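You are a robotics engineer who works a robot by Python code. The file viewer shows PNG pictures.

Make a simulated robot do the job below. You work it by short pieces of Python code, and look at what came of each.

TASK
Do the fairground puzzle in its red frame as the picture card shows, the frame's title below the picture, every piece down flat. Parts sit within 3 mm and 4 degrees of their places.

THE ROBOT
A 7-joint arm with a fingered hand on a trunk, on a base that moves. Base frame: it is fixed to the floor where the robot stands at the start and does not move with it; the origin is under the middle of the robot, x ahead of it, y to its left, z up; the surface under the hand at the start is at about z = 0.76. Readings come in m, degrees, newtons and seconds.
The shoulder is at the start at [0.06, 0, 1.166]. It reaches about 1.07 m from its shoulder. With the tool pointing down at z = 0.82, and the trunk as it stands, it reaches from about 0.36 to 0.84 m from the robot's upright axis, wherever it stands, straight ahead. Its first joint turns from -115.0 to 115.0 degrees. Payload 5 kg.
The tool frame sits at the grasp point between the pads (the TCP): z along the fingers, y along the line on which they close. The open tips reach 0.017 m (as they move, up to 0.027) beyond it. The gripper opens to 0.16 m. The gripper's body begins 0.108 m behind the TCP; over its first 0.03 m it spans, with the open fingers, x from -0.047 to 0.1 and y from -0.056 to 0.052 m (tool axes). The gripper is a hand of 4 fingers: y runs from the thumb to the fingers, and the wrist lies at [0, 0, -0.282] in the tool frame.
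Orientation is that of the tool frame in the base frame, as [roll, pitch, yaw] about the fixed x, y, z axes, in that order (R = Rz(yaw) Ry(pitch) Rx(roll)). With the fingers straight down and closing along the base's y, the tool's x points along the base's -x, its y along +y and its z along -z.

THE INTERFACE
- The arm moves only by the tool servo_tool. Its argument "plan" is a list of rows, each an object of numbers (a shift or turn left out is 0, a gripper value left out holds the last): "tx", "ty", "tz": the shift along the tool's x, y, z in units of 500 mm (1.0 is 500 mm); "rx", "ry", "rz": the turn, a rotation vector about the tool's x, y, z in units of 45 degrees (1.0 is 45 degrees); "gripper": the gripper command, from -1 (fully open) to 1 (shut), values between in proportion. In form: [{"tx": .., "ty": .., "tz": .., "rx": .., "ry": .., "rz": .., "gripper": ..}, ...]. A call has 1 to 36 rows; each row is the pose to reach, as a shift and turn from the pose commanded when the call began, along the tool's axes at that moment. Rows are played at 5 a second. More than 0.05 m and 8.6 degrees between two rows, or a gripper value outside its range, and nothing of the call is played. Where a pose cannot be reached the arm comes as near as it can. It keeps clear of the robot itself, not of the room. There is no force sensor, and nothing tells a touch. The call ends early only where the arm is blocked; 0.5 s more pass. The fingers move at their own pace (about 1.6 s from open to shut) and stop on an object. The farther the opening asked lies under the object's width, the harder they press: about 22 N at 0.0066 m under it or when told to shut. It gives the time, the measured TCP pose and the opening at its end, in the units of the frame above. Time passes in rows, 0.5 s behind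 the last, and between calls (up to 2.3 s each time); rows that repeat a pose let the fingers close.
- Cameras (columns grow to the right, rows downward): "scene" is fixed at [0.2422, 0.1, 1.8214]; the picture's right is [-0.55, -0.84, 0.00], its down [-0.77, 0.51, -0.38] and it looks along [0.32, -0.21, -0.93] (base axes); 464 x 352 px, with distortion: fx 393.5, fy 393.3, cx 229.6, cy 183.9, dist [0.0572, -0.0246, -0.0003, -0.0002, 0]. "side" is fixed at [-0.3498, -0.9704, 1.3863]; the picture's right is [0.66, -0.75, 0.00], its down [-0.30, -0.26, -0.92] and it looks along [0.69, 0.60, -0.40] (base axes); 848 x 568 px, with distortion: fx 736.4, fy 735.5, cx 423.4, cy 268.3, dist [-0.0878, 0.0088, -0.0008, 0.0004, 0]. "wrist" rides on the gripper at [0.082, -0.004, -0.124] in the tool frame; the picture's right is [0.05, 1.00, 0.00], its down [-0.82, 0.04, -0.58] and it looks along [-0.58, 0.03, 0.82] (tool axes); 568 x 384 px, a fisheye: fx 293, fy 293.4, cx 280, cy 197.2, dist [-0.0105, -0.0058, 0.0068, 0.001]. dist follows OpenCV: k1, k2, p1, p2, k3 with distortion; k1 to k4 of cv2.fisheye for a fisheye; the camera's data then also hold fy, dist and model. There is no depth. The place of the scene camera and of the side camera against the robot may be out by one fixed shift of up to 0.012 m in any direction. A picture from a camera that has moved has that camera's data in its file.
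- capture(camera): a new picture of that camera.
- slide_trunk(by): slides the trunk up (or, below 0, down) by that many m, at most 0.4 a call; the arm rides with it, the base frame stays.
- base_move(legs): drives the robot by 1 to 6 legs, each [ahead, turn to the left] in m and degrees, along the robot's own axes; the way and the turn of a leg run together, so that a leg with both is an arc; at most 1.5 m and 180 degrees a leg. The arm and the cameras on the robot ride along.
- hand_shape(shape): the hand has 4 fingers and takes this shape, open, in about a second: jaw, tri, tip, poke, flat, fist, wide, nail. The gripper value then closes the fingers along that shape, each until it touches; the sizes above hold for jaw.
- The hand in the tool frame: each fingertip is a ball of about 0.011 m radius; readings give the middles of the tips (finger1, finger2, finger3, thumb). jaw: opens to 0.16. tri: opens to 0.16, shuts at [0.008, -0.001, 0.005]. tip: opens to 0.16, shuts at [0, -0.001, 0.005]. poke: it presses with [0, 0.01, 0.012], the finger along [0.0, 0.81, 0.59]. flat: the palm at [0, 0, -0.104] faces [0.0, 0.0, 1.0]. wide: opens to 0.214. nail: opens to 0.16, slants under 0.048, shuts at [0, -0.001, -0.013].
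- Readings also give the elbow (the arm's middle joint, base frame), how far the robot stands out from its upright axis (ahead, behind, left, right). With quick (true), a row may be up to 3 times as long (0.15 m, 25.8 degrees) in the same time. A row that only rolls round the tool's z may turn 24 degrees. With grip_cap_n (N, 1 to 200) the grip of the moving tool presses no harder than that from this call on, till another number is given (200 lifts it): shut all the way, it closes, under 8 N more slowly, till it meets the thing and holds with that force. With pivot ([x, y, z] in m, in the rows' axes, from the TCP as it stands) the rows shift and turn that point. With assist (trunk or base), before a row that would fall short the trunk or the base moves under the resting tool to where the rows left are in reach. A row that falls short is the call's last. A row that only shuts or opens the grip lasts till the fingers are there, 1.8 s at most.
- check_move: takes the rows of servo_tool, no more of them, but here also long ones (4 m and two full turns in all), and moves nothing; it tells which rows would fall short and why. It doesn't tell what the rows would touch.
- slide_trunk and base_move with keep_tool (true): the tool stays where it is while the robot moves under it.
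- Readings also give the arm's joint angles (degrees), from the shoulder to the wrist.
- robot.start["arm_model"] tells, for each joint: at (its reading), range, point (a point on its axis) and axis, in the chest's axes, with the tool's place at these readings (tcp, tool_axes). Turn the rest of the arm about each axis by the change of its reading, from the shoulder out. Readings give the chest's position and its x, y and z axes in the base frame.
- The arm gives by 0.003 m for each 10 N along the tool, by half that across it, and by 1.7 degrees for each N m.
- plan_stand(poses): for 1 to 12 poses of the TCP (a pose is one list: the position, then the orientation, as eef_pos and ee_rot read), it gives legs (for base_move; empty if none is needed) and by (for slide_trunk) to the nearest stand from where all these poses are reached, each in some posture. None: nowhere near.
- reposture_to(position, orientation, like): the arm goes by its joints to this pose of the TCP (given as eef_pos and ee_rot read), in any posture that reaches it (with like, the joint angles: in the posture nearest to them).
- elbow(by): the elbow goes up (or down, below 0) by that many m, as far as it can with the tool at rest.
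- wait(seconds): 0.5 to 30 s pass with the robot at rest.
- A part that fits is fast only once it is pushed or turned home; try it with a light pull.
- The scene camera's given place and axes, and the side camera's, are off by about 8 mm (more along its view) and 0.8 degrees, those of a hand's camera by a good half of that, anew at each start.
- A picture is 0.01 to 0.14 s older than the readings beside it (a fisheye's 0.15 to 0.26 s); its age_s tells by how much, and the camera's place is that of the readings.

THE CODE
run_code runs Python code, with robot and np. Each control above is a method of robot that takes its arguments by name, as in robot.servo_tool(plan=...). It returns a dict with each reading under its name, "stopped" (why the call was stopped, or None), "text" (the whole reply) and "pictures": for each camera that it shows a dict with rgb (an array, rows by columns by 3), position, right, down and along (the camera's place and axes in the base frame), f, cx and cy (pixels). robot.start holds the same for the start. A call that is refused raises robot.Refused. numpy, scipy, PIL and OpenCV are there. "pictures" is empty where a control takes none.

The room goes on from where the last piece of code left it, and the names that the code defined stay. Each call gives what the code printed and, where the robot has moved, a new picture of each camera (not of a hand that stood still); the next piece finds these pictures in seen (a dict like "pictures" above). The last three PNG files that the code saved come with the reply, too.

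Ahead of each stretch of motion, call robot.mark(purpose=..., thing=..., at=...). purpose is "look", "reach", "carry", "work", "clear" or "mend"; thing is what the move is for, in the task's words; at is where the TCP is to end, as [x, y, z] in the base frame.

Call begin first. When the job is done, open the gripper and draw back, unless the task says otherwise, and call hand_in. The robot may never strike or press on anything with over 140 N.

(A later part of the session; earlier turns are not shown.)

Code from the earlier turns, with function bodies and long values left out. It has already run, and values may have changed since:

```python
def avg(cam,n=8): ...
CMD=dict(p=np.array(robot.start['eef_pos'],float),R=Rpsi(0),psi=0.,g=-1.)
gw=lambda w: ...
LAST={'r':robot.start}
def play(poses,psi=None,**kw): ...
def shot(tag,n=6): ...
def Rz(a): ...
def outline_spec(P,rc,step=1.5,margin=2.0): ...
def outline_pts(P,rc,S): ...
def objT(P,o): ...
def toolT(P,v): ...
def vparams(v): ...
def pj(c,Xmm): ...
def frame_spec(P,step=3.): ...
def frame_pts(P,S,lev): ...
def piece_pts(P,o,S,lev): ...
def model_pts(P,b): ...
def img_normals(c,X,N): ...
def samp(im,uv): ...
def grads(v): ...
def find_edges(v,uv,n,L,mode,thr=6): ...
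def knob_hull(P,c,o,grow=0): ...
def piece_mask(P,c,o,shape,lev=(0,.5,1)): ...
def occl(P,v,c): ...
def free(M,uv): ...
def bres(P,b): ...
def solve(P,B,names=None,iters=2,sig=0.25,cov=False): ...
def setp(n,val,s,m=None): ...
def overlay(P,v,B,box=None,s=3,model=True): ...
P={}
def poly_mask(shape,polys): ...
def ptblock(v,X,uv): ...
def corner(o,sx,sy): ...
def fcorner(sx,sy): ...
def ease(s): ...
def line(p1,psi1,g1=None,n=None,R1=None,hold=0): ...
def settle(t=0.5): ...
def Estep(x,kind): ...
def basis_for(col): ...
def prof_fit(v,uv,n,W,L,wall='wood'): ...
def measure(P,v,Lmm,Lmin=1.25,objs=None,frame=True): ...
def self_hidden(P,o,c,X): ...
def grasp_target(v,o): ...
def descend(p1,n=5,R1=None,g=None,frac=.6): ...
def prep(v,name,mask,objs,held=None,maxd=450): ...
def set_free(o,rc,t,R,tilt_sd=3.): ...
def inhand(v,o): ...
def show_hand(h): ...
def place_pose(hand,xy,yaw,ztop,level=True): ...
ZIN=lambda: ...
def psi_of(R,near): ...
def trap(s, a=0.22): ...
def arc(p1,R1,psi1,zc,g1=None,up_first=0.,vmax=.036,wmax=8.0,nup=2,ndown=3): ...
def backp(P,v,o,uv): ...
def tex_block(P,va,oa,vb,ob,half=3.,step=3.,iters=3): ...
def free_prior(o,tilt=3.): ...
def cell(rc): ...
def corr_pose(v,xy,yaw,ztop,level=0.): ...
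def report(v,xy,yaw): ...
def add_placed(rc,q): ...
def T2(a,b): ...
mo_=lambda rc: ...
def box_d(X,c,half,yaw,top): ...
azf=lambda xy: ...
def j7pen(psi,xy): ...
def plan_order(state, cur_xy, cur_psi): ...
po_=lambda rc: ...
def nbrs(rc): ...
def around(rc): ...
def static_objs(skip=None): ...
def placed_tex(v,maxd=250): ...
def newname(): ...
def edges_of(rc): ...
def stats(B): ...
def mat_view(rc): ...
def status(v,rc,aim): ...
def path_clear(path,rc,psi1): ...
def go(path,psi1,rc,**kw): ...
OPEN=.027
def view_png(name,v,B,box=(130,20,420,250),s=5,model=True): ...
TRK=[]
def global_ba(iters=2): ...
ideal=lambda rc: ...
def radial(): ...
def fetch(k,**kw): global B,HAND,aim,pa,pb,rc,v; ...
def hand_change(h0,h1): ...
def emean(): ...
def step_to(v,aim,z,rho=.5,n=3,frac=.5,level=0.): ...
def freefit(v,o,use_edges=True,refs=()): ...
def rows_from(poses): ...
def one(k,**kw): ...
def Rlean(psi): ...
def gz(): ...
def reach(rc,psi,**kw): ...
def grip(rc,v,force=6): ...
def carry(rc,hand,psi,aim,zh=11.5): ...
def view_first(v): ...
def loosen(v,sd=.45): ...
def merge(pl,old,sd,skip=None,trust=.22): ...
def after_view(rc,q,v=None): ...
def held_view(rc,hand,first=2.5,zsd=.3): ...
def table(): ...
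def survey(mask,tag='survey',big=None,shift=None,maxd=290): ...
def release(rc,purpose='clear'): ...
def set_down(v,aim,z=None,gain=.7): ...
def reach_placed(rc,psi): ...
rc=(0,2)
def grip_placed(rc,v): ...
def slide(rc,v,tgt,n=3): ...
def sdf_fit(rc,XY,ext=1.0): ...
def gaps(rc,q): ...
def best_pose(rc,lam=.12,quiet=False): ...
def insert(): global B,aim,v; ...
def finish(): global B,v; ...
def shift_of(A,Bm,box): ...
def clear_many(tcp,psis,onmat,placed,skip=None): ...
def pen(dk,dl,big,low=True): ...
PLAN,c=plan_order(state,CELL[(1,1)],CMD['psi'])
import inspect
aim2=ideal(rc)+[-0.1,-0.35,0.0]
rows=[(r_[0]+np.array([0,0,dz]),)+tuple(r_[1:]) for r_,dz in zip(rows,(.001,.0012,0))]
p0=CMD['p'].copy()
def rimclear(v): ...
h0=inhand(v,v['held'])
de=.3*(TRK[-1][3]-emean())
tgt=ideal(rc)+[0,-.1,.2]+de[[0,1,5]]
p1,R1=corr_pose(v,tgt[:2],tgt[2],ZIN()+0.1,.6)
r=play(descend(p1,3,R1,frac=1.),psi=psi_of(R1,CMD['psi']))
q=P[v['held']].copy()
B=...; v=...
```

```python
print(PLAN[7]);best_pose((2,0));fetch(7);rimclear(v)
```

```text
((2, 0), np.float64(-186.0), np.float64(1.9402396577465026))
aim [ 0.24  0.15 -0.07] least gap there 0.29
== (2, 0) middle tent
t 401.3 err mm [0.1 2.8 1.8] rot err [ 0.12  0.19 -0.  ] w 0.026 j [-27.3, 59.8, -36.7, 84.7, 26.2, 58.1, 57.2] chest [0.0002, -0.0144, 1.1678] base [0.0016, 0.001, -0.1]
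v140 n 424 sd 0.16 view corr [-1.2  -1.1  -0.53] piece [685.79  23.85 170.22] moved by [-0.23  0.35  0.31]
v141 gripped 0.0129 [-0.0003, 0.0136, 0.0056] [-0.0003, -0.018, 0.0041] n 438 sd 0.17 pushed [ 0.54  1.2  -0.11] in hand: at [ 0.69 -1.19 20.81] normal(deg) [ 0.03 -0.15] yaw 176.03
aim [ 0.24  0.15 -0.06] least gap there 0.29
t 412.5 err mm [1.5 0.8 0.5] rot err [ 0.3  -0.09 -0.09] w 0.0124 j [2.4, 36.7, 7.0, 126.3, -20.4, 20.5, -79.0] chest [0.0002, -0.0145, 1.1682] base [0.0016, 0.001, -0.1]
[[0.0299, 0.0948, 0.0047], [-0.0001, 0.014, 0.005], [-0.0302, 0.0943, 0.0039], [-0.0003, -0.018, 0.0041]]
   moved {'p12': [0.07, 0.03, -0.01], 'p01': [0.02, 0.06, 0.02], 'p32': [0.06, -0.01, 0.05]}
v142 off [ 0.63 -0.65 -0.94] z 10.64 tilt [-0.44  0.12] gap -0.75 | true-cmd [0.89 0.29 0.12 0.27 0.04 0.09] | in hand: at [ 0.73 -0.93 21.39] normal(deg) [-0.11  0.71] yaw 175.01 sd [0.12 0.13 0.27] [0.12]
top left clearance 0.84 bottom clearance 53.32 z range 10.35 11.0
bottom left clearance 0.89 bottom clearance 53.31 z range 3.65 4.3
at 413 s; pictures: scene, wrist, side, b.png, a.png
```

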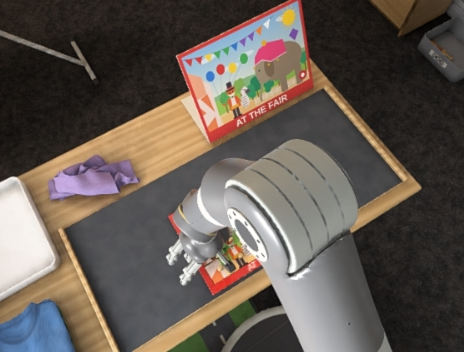

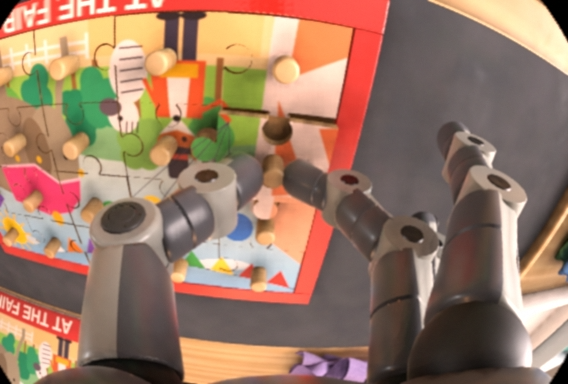

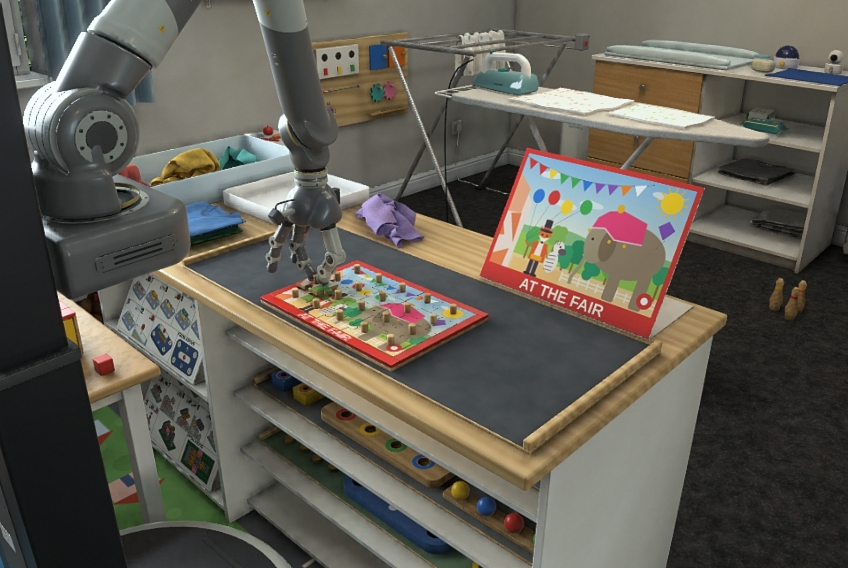

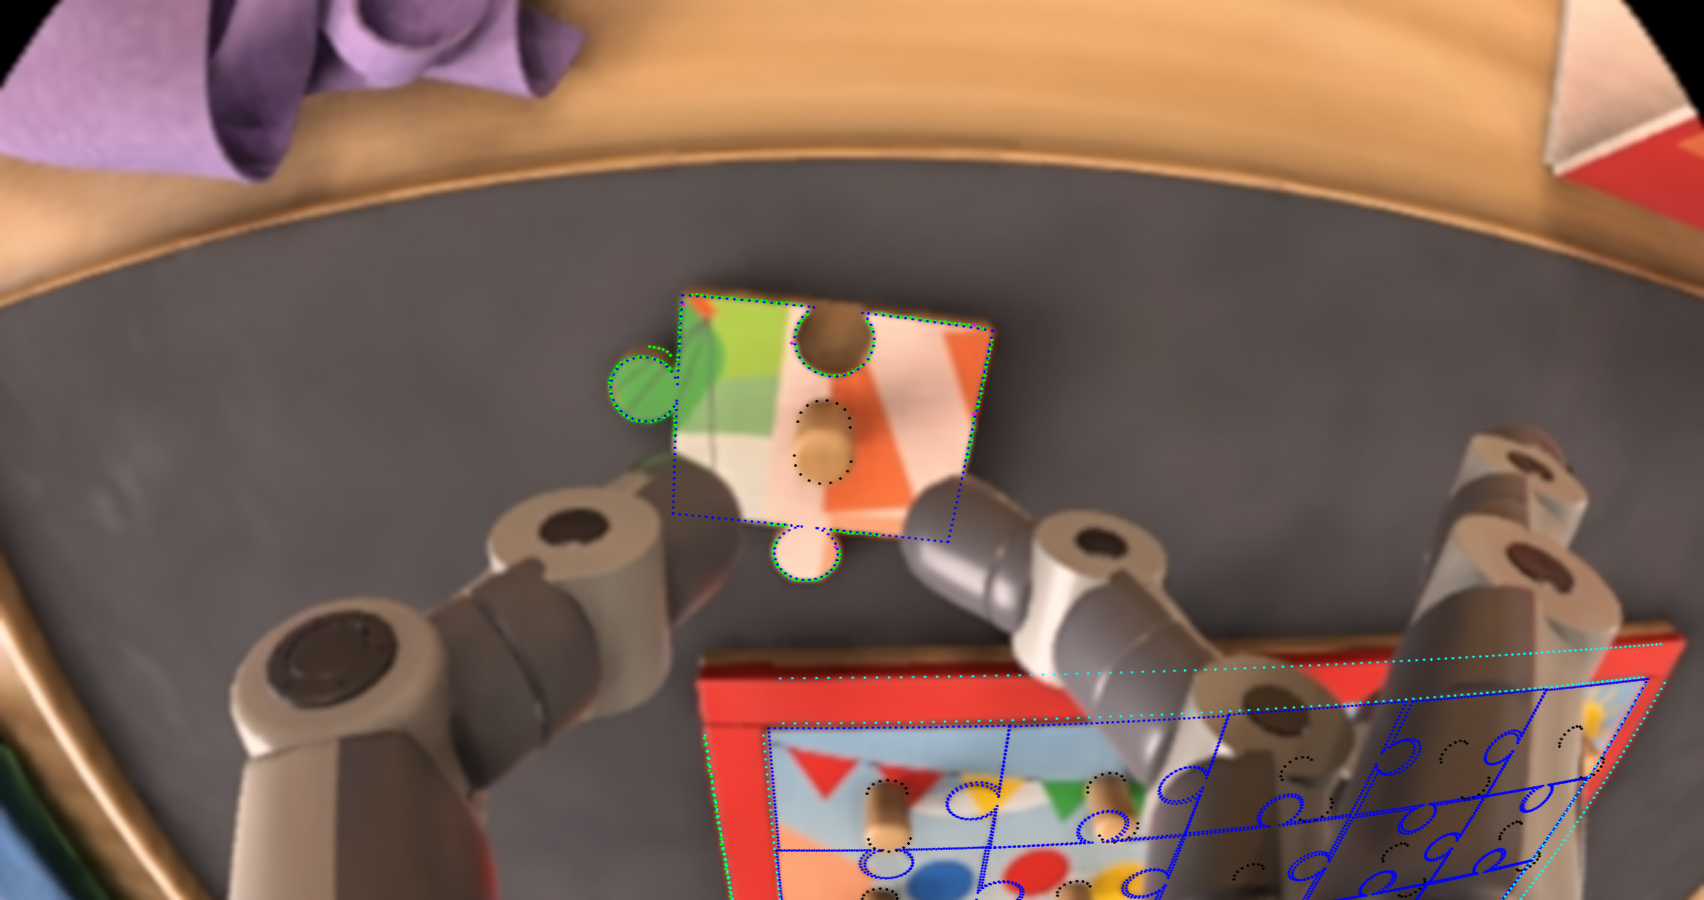

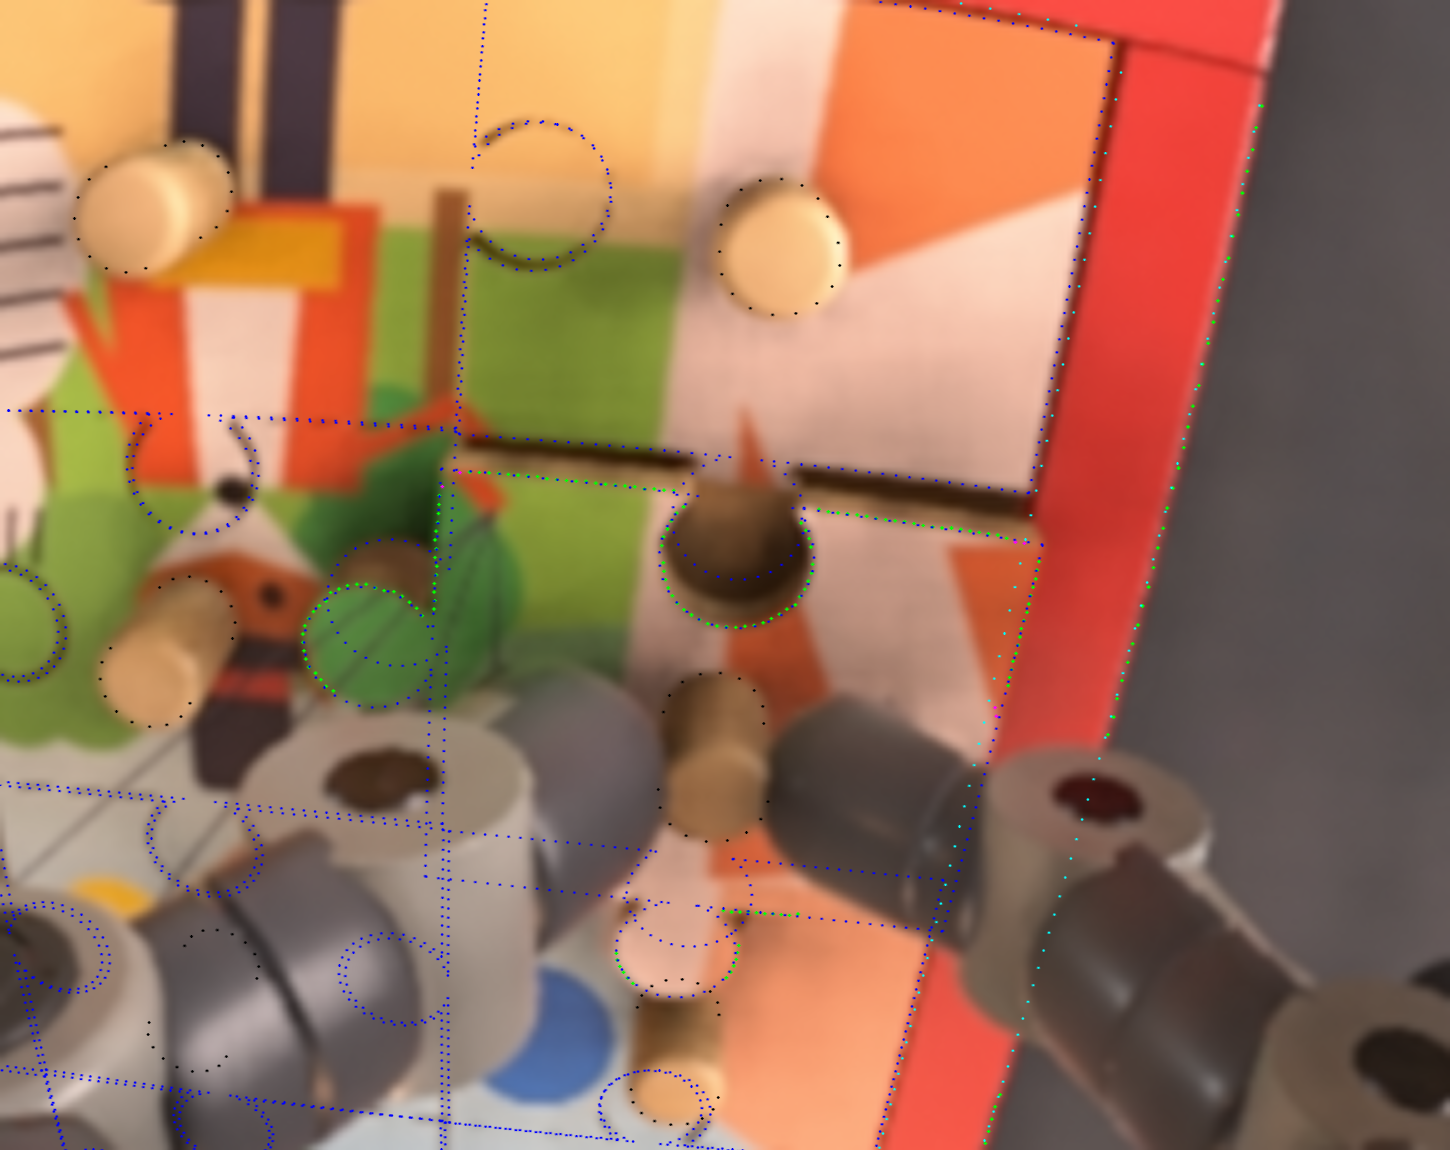

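```python
robot.mark(purpose='carry',thing='middle tent piece',at=[float(CMD['p'][0]),float(CMD['p'][1]),float(CMD['p'][2]-.0105)])
ok=insert();rimclear(v)
if ok: finish()
else: view_png('a.png',v,B)
```

```text
aim [ 0.24  0.17 -0.01] least gap there 0.29
   moved {'p01': [0.04, 0.05, 0.03]}
v143 off [ 0.71  0.05 -0.16] z 8.08 tilt [-0.87  0.44] gap -0.28 | true-cmd [ 1.24  0.94  0.03 -0.04  0.3   0.01] | in hand: at [ 0.71 -0.93 21.45] normal(deg) [-0.17  0.82] yaw 174.99 sd [0.12 0.12 0.25] [0.12]
v144 off [-0.38  0.14 -0.09] z 2.98 tilt [-0.99  0.24] gap -0.09 | true-cmd [ 0.46  1.14  0.27 -0.06  0.3  -0.14] | in hand: at [ 0.64 -0.94 21.5 ] normal(deg) [0.02 0.93] yaw 175.08 sd [0.12 0.13 0.26] [0.11]
  in [0.09 0.22]
top left clearance 0.48 bottom clearance 52.78 z range 2.34 3.8
bottom left clearance 0.60 bottom clearance 52.75 z range -4.36 -2.9
   moved {'p01': [0.0, 0.02, 0.05], 'p10': [-0.04, -0.06, 0.02], 'p30': [-0.06, 0.05, -0.1]}
v145 off [-0.17 -0.38 -0.34] z 0.10 tilt [-1.03  0.1 ] gap -0.11 | true-cmd [ 0.19  0.69  0.35 -0.09  0.3  -0.19] | in hand: at [ 0.63 -0.9  21.48] normal(deg) [0.16 0.95] yaw 174.84 sd [0.12 0.14 0.3 ] [0.11]
v146 n 136 sd 0.15 view [ 0.58 -0.38 -0.86] laid: off [-0.36 -0.05] yaw -0.34 | free fit dz,tilts [-0.1   0.21 -0.09] +- [0.15 0.3  0.25] | moved {'p13': [0.14, -0.06, 0.52], 'p01': [0.04, 0.16, -0.01], 'p10': [-0.11, -0.15, 0.07], 'p30': [-0.12, 0.04, -0.21]}
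-0.89 -0.29 -0.45 |  -0.84  0.29  0.62 |   0.11  0.52  0.49 |   0.13 -1.24  0.25 |  -0.17 -0.74  0.20 |
-0.28  0.07  0.02 |  -0.52  0.22 -0.42 |  -0.04 -0.15  0.58 |  -0.23 -1.26  1.23 |   0.35 -0.11  0.22 |
-0.36 -0.05 -0.34 |  -0.32  0.28 -0.15 |  -0.01  0.18  0.69 |   0.28 -0.36 -0.12 |   0.28 -0.01  0.92 |
 0.28 -0.20  0.36 |   0.31  0.42  0.08 |   0.12  0.05  0.40 |   0.48 -0.77  0.64 |   0.77 -0.28 -0.20 |
at 420 s; pictures: scene, wrist, side, c.png
```

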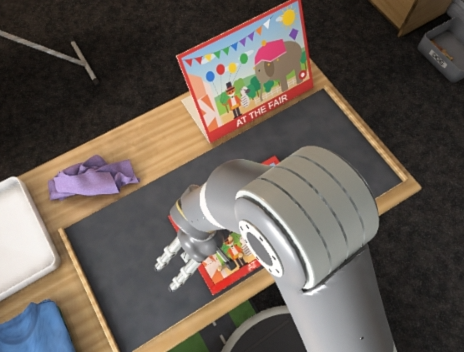

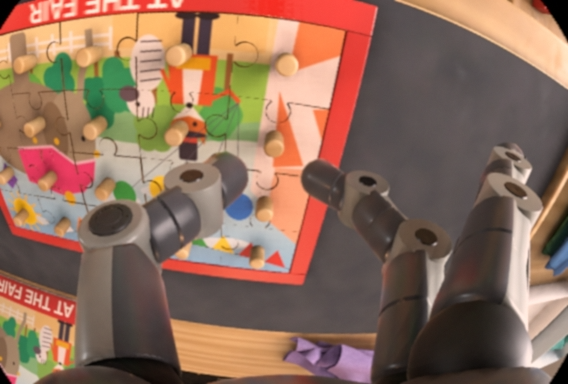

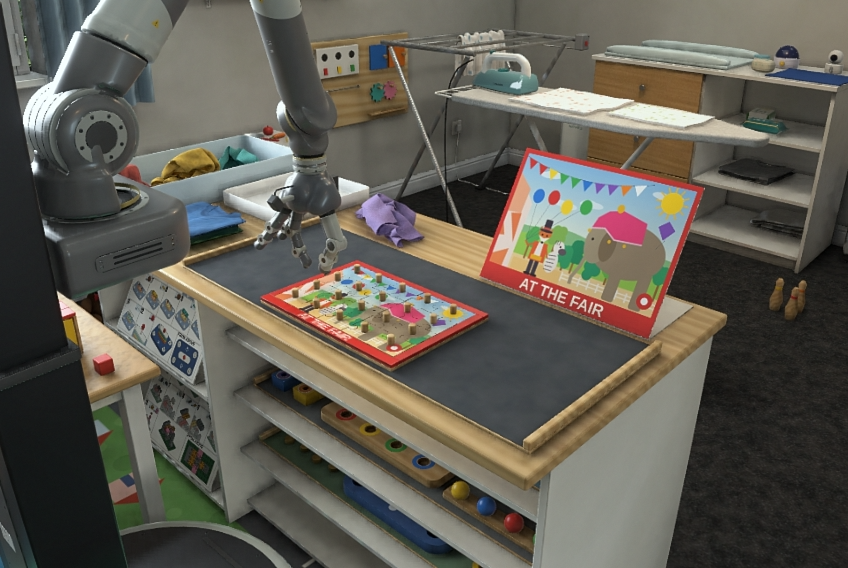

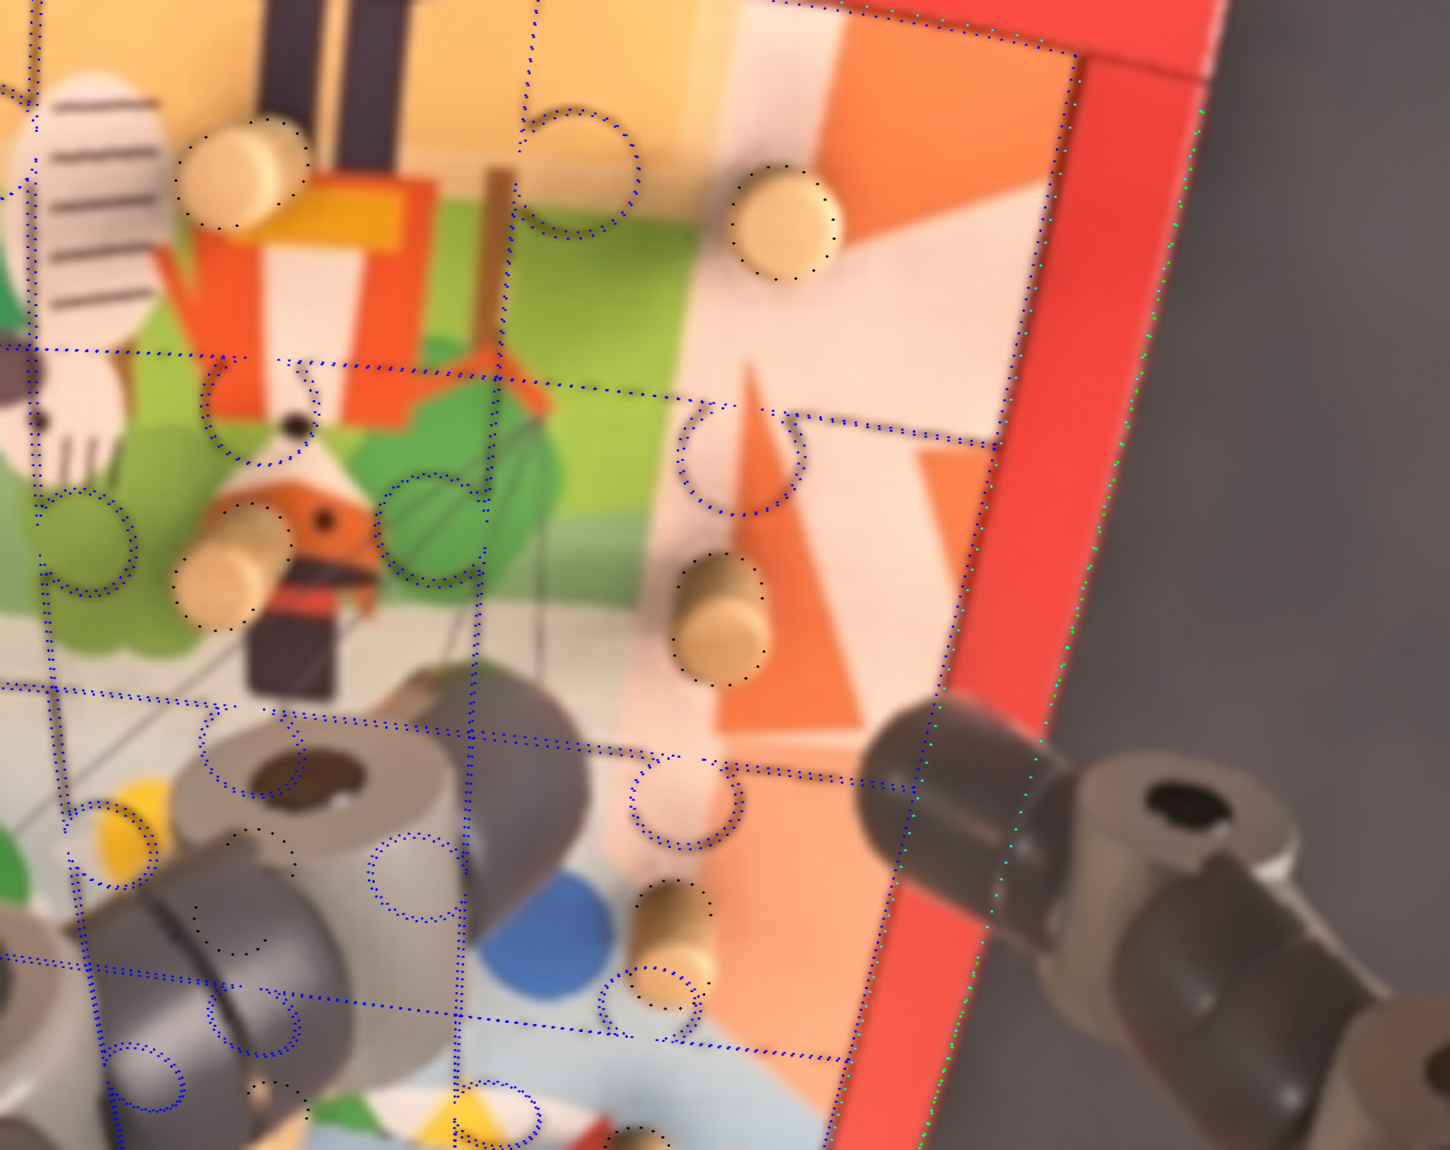

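```python
p0=CMD['p'].copy();R0=CMD['R'].copy();p1=np.array([0.47,-0.10,0.96]);g0=gw(OPEN)
robot.mark(purpose='clear',thing='finished fairground puzzle',at=[float(x) for x in p1])
n=9;rows=[]
for i in range(n):
    s=(i+1)/n;a=ease(s);b=ease(min(1,s*1.25))
    rows.append((np.r_[p0[:2]+(p1[:2]-p0[:2])*a,p0[2]+(p1[2]-p0[2])*b],R0,float(g0+(-1-g0)*ease(s))))
print(np.round([np.linalg.norm(a_[0]-b_[0]) for a_,b_ in zip([(p0,)]+rows,rows)],3),g0)
r=play(rows,psi=CMD['psi']);print(r['stopped']);r=settle();print(r['text'][:900])
```

```text
[0.01 0.02 0.03 0.03 0.03 0.03 0.02 0.01 0.  ] 0.6625000000000001
None
time: 422.3
eef_pos: [0.4711, -0.0986, 0.9595]
ee_rot: [179.9, -0.1, -177.2]
width: 0.1588
shape: tip
fingertips: [[0.0304, 0.1225, -0.0123], [-0.0003, 0.0905, 0.0062], [-0.0303, 0.1252, -0.0143], [0.0, -0.0926, 0.0041]]
joint angles: [23.0, 16.6, 12.6, 125.7, -18.4, 44.6, -110.1]
elbow: [0.1981, -0.0488, 1.5262]
trunk travel left (down, up): [-0.775, 0.215]
robot x, y, heading: [0.0016, 0.001, -0.1]
stands out: [0.528, 0.302, 0.345, 0.347]
chest position: [0.0001, -0.0143, 1.1684]
chest axes: [[1.0, 0.0, -0.0001], [0.0, 0.9999, 0.0117], [0.0001, -0.0117, 0.9999]]
at 422 s; pictures: scene, wrist, side
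```

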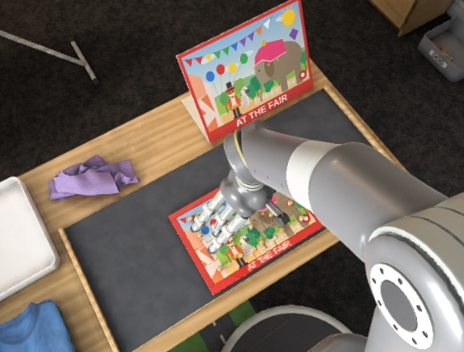

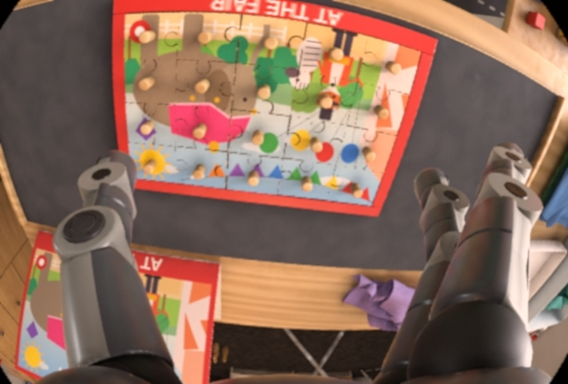

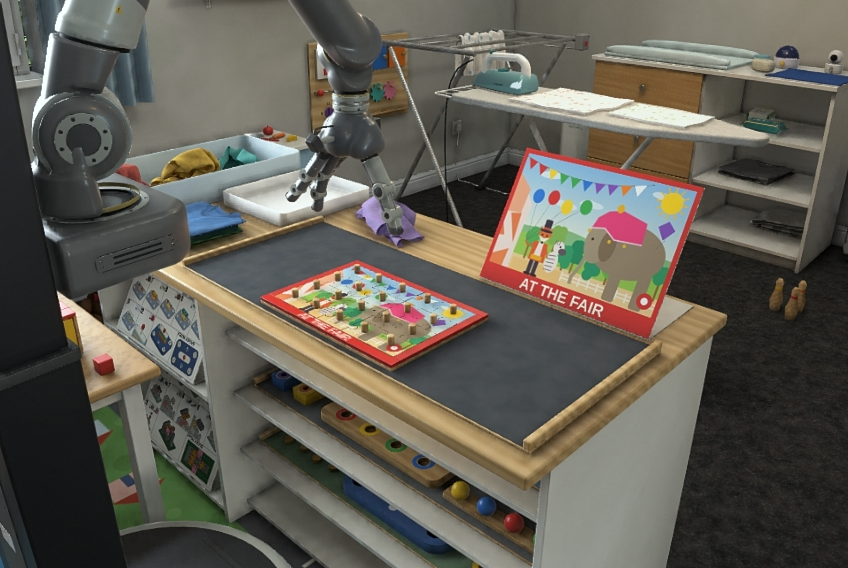

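```python
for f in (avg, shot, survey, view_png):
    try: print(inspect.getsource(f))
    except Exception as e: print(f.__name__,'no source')
from PIL import Image
import cv2
def mean_pic(cam,n):
    acc=[]
    for i in range(n):
        pc=robot.capture(camera=cam)['pictures'][cam];acc.append(pc['rgb'].astype(float))
    return np.mean(acc,0),pc
sd_,pcs=mean_pic('side',10)
Image.fromarray(np.clip(cv2.resize(sd_[245:380,250:500],None,fx=6,fy=6,interpolation=cv2.INTER_CUBIC),0,255).astype(np.uint8)).save('s.png')
wr_,pcw=mean_pic('wrist',10)
Image.fromarray(np.clip(cv2.resize(wr_[0:225,100:450][::-1,::-1],None,fx=4.5,fy=4.5,interpolation=cv2.INTER_CUBIC),0,255).astype(np.uint8)).save('w.png')
Image.fromarray(np.clip(cv2.resize(sd_[140:345,470:715],None,fx=4,fy=4,interpolation=cv2.INTER_CUBIC),0,255).astype(np.uint8)).save('card.png')
```

```text
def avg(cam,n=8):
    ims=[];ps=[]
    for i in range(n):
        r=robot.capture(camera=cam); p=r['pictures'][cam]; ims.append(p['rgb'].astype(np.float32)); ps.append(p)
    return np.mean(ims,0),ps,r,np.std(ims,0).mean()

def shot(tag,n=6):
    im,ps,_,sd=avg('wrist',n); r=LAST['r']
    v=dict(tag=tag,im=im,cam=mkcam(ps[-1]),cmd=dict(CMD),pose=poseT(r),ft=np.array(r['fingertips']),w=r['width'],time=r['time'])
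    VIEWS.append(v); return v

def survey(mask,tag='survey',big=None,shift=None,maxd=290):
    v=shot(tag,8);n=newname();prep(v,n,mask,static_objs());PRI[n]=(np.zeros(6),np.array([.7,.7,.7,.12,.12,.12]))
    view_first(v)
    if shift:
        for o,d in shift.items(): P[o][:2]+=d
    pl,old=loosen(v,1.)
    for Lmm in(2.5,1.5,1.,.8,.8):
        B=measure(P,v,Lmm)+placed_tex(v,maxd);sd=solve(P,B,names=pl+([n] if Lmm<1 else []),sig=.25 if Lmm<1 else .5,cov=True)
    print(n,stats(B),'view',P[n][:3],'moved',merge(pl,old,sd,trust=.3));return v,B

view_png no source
at 422 s; pictures: s.png, w.png, card.png
```

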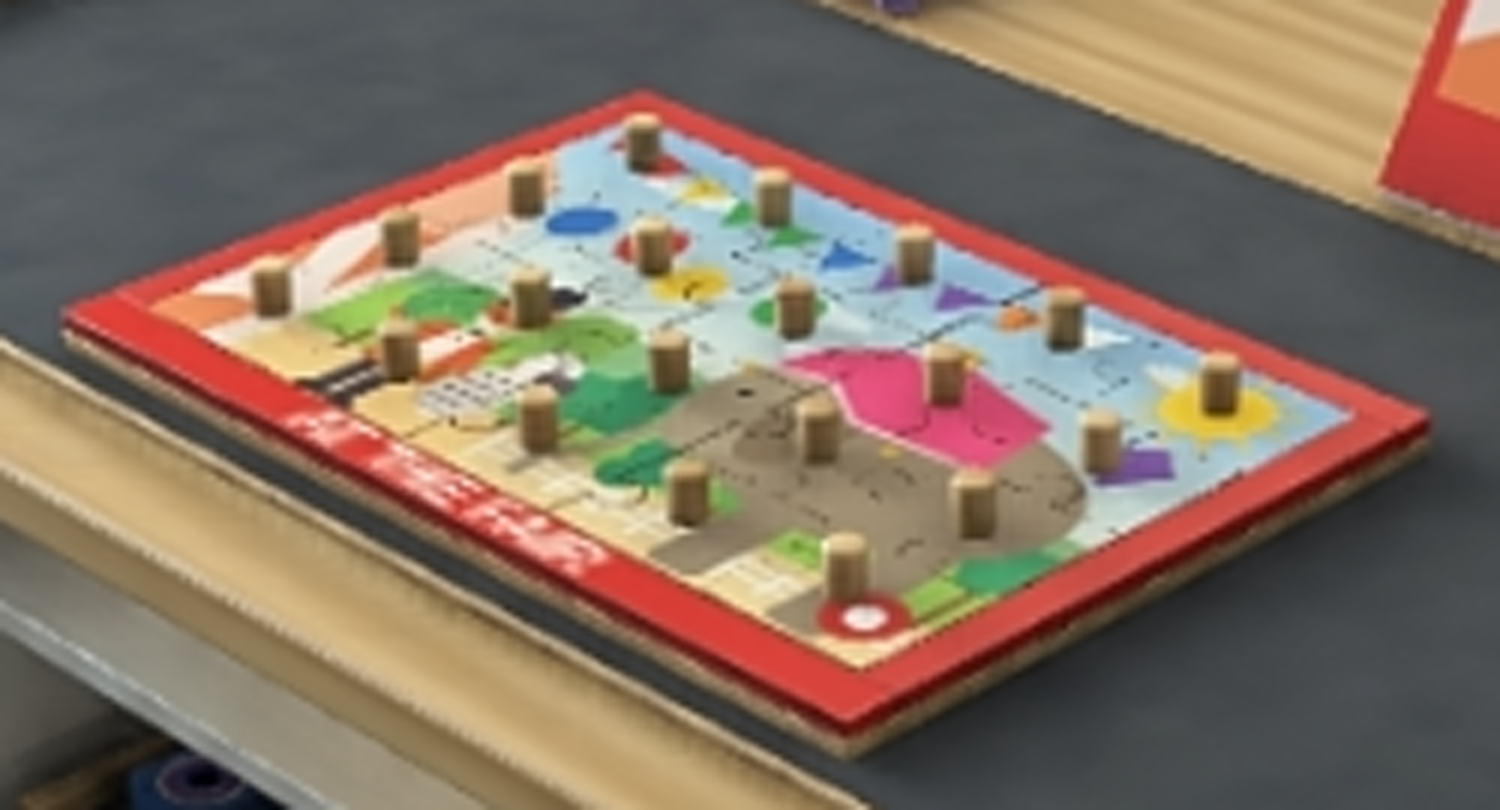

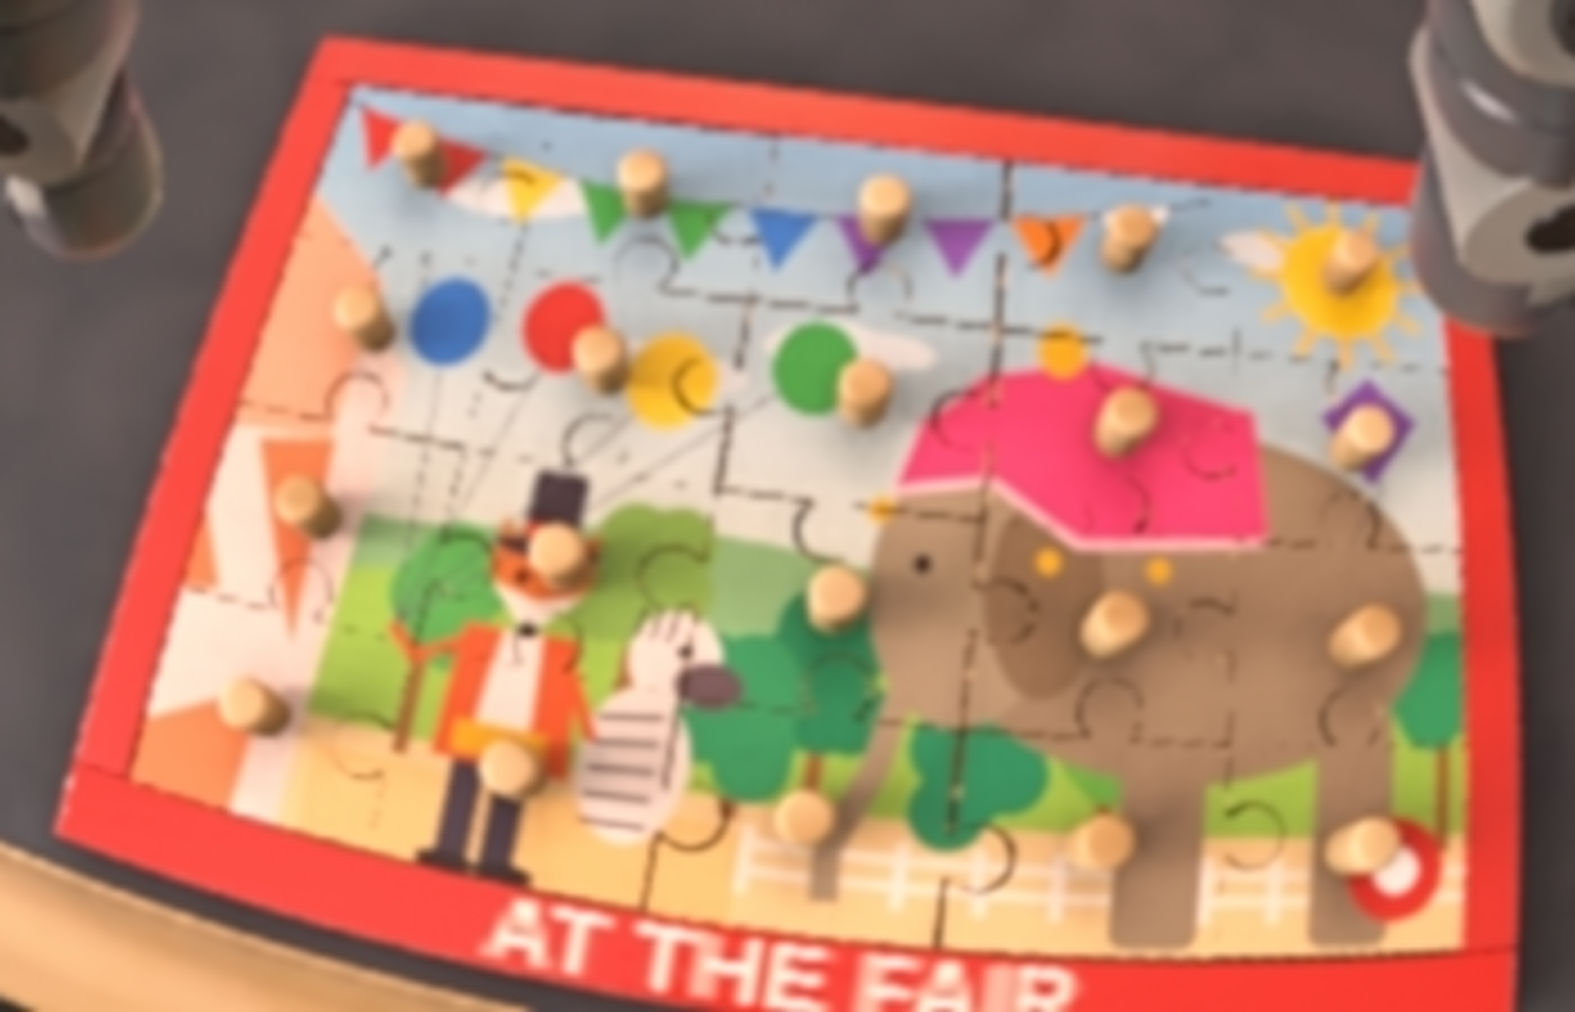

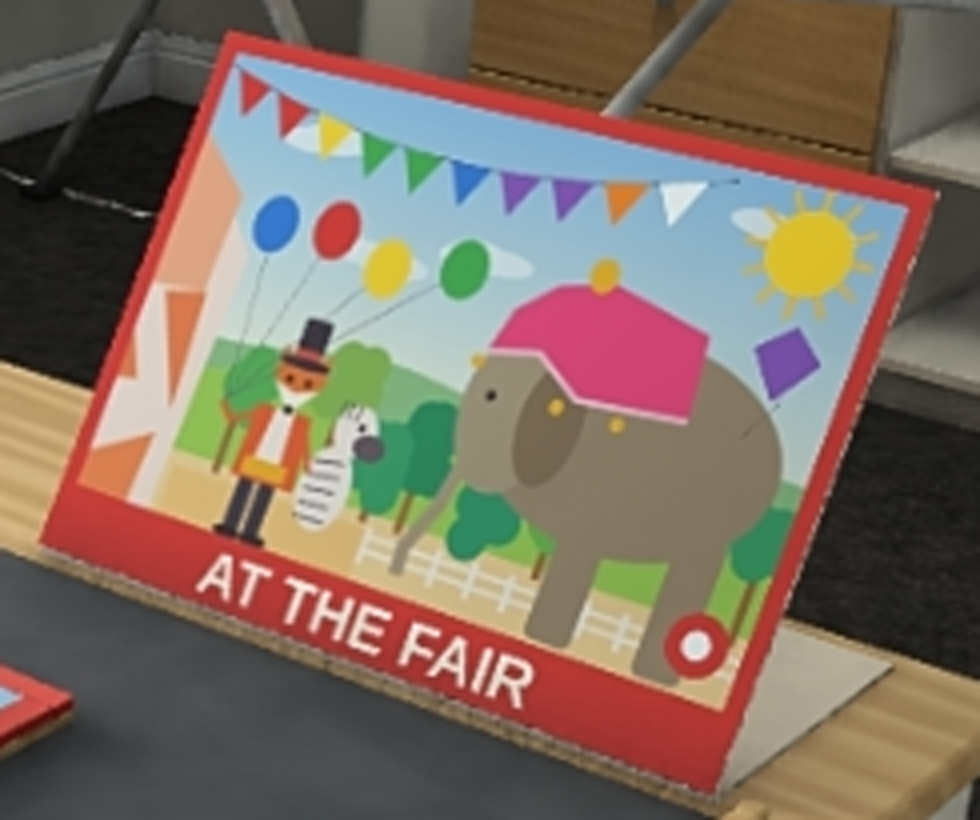

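```python
table()
T=np.array([P[po_((r_,c_))][[0,1,3]]-ideal((r_,c_)) for r_ in range(4) for c_ in range(5)])
print('n',len(T),'max dist %.2f max yaw %.2f'%(np.hypot(T[:,0],T[:,1]).max(),np.abs(T[:,2]).max()))
a=robot.start['pictures']['side']['rgb'].astype(float)
k=(sd_.mean()/a.mean());d=np.clip(np.abs(sd_-a*k).mean(2)*4,0,255)
Image.fromarray(np.vstack([a.astype(np.uint8),np.repeat(d[...,None],3,2).astype(np.uint8)])).save('diff.png')
```

```text
-0.89 -0.29 -0.45 |  -0.84  0.29  0.62 |   0.11  0.52  0.49 |   0.13 -1.24  0.25 |  -0.17 -0.74  0.20 |
-0.28  0.07  0.02 |  -0.52  0.22 -0.42 |  -0.04 -0.15  0.58 |  -0.23 -1.26  1.23 |   0.35 -0.11  0.22 |
-0.36 -0.05 -0.34 |  -0.32  0.28 -0.15 |  -0.01  0.18  0.69 |   0.28 -0.36 -0.12 |   0.28 -0.01  0.92 |
 0.28 -0.20  0.36 |   0.31  0.42  0.08 |   0.12  0.05  0.40 |   0.48 -0.77  0.64 |   0.77 -0.28 -0.20 |
n 20 max dist 1.28 max yaw 1.23
at 422 s; pictures: diff.png
```

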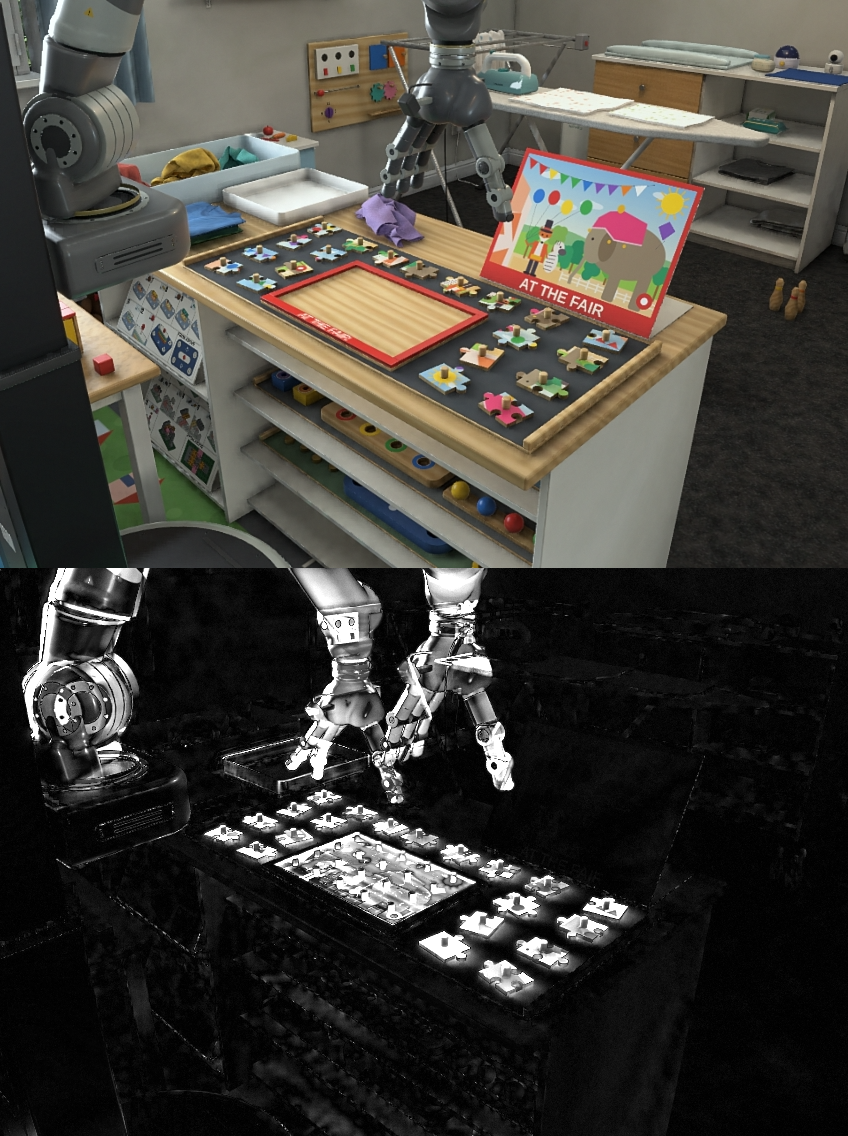

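Request:
hand_in()

```text
Handed in.
```

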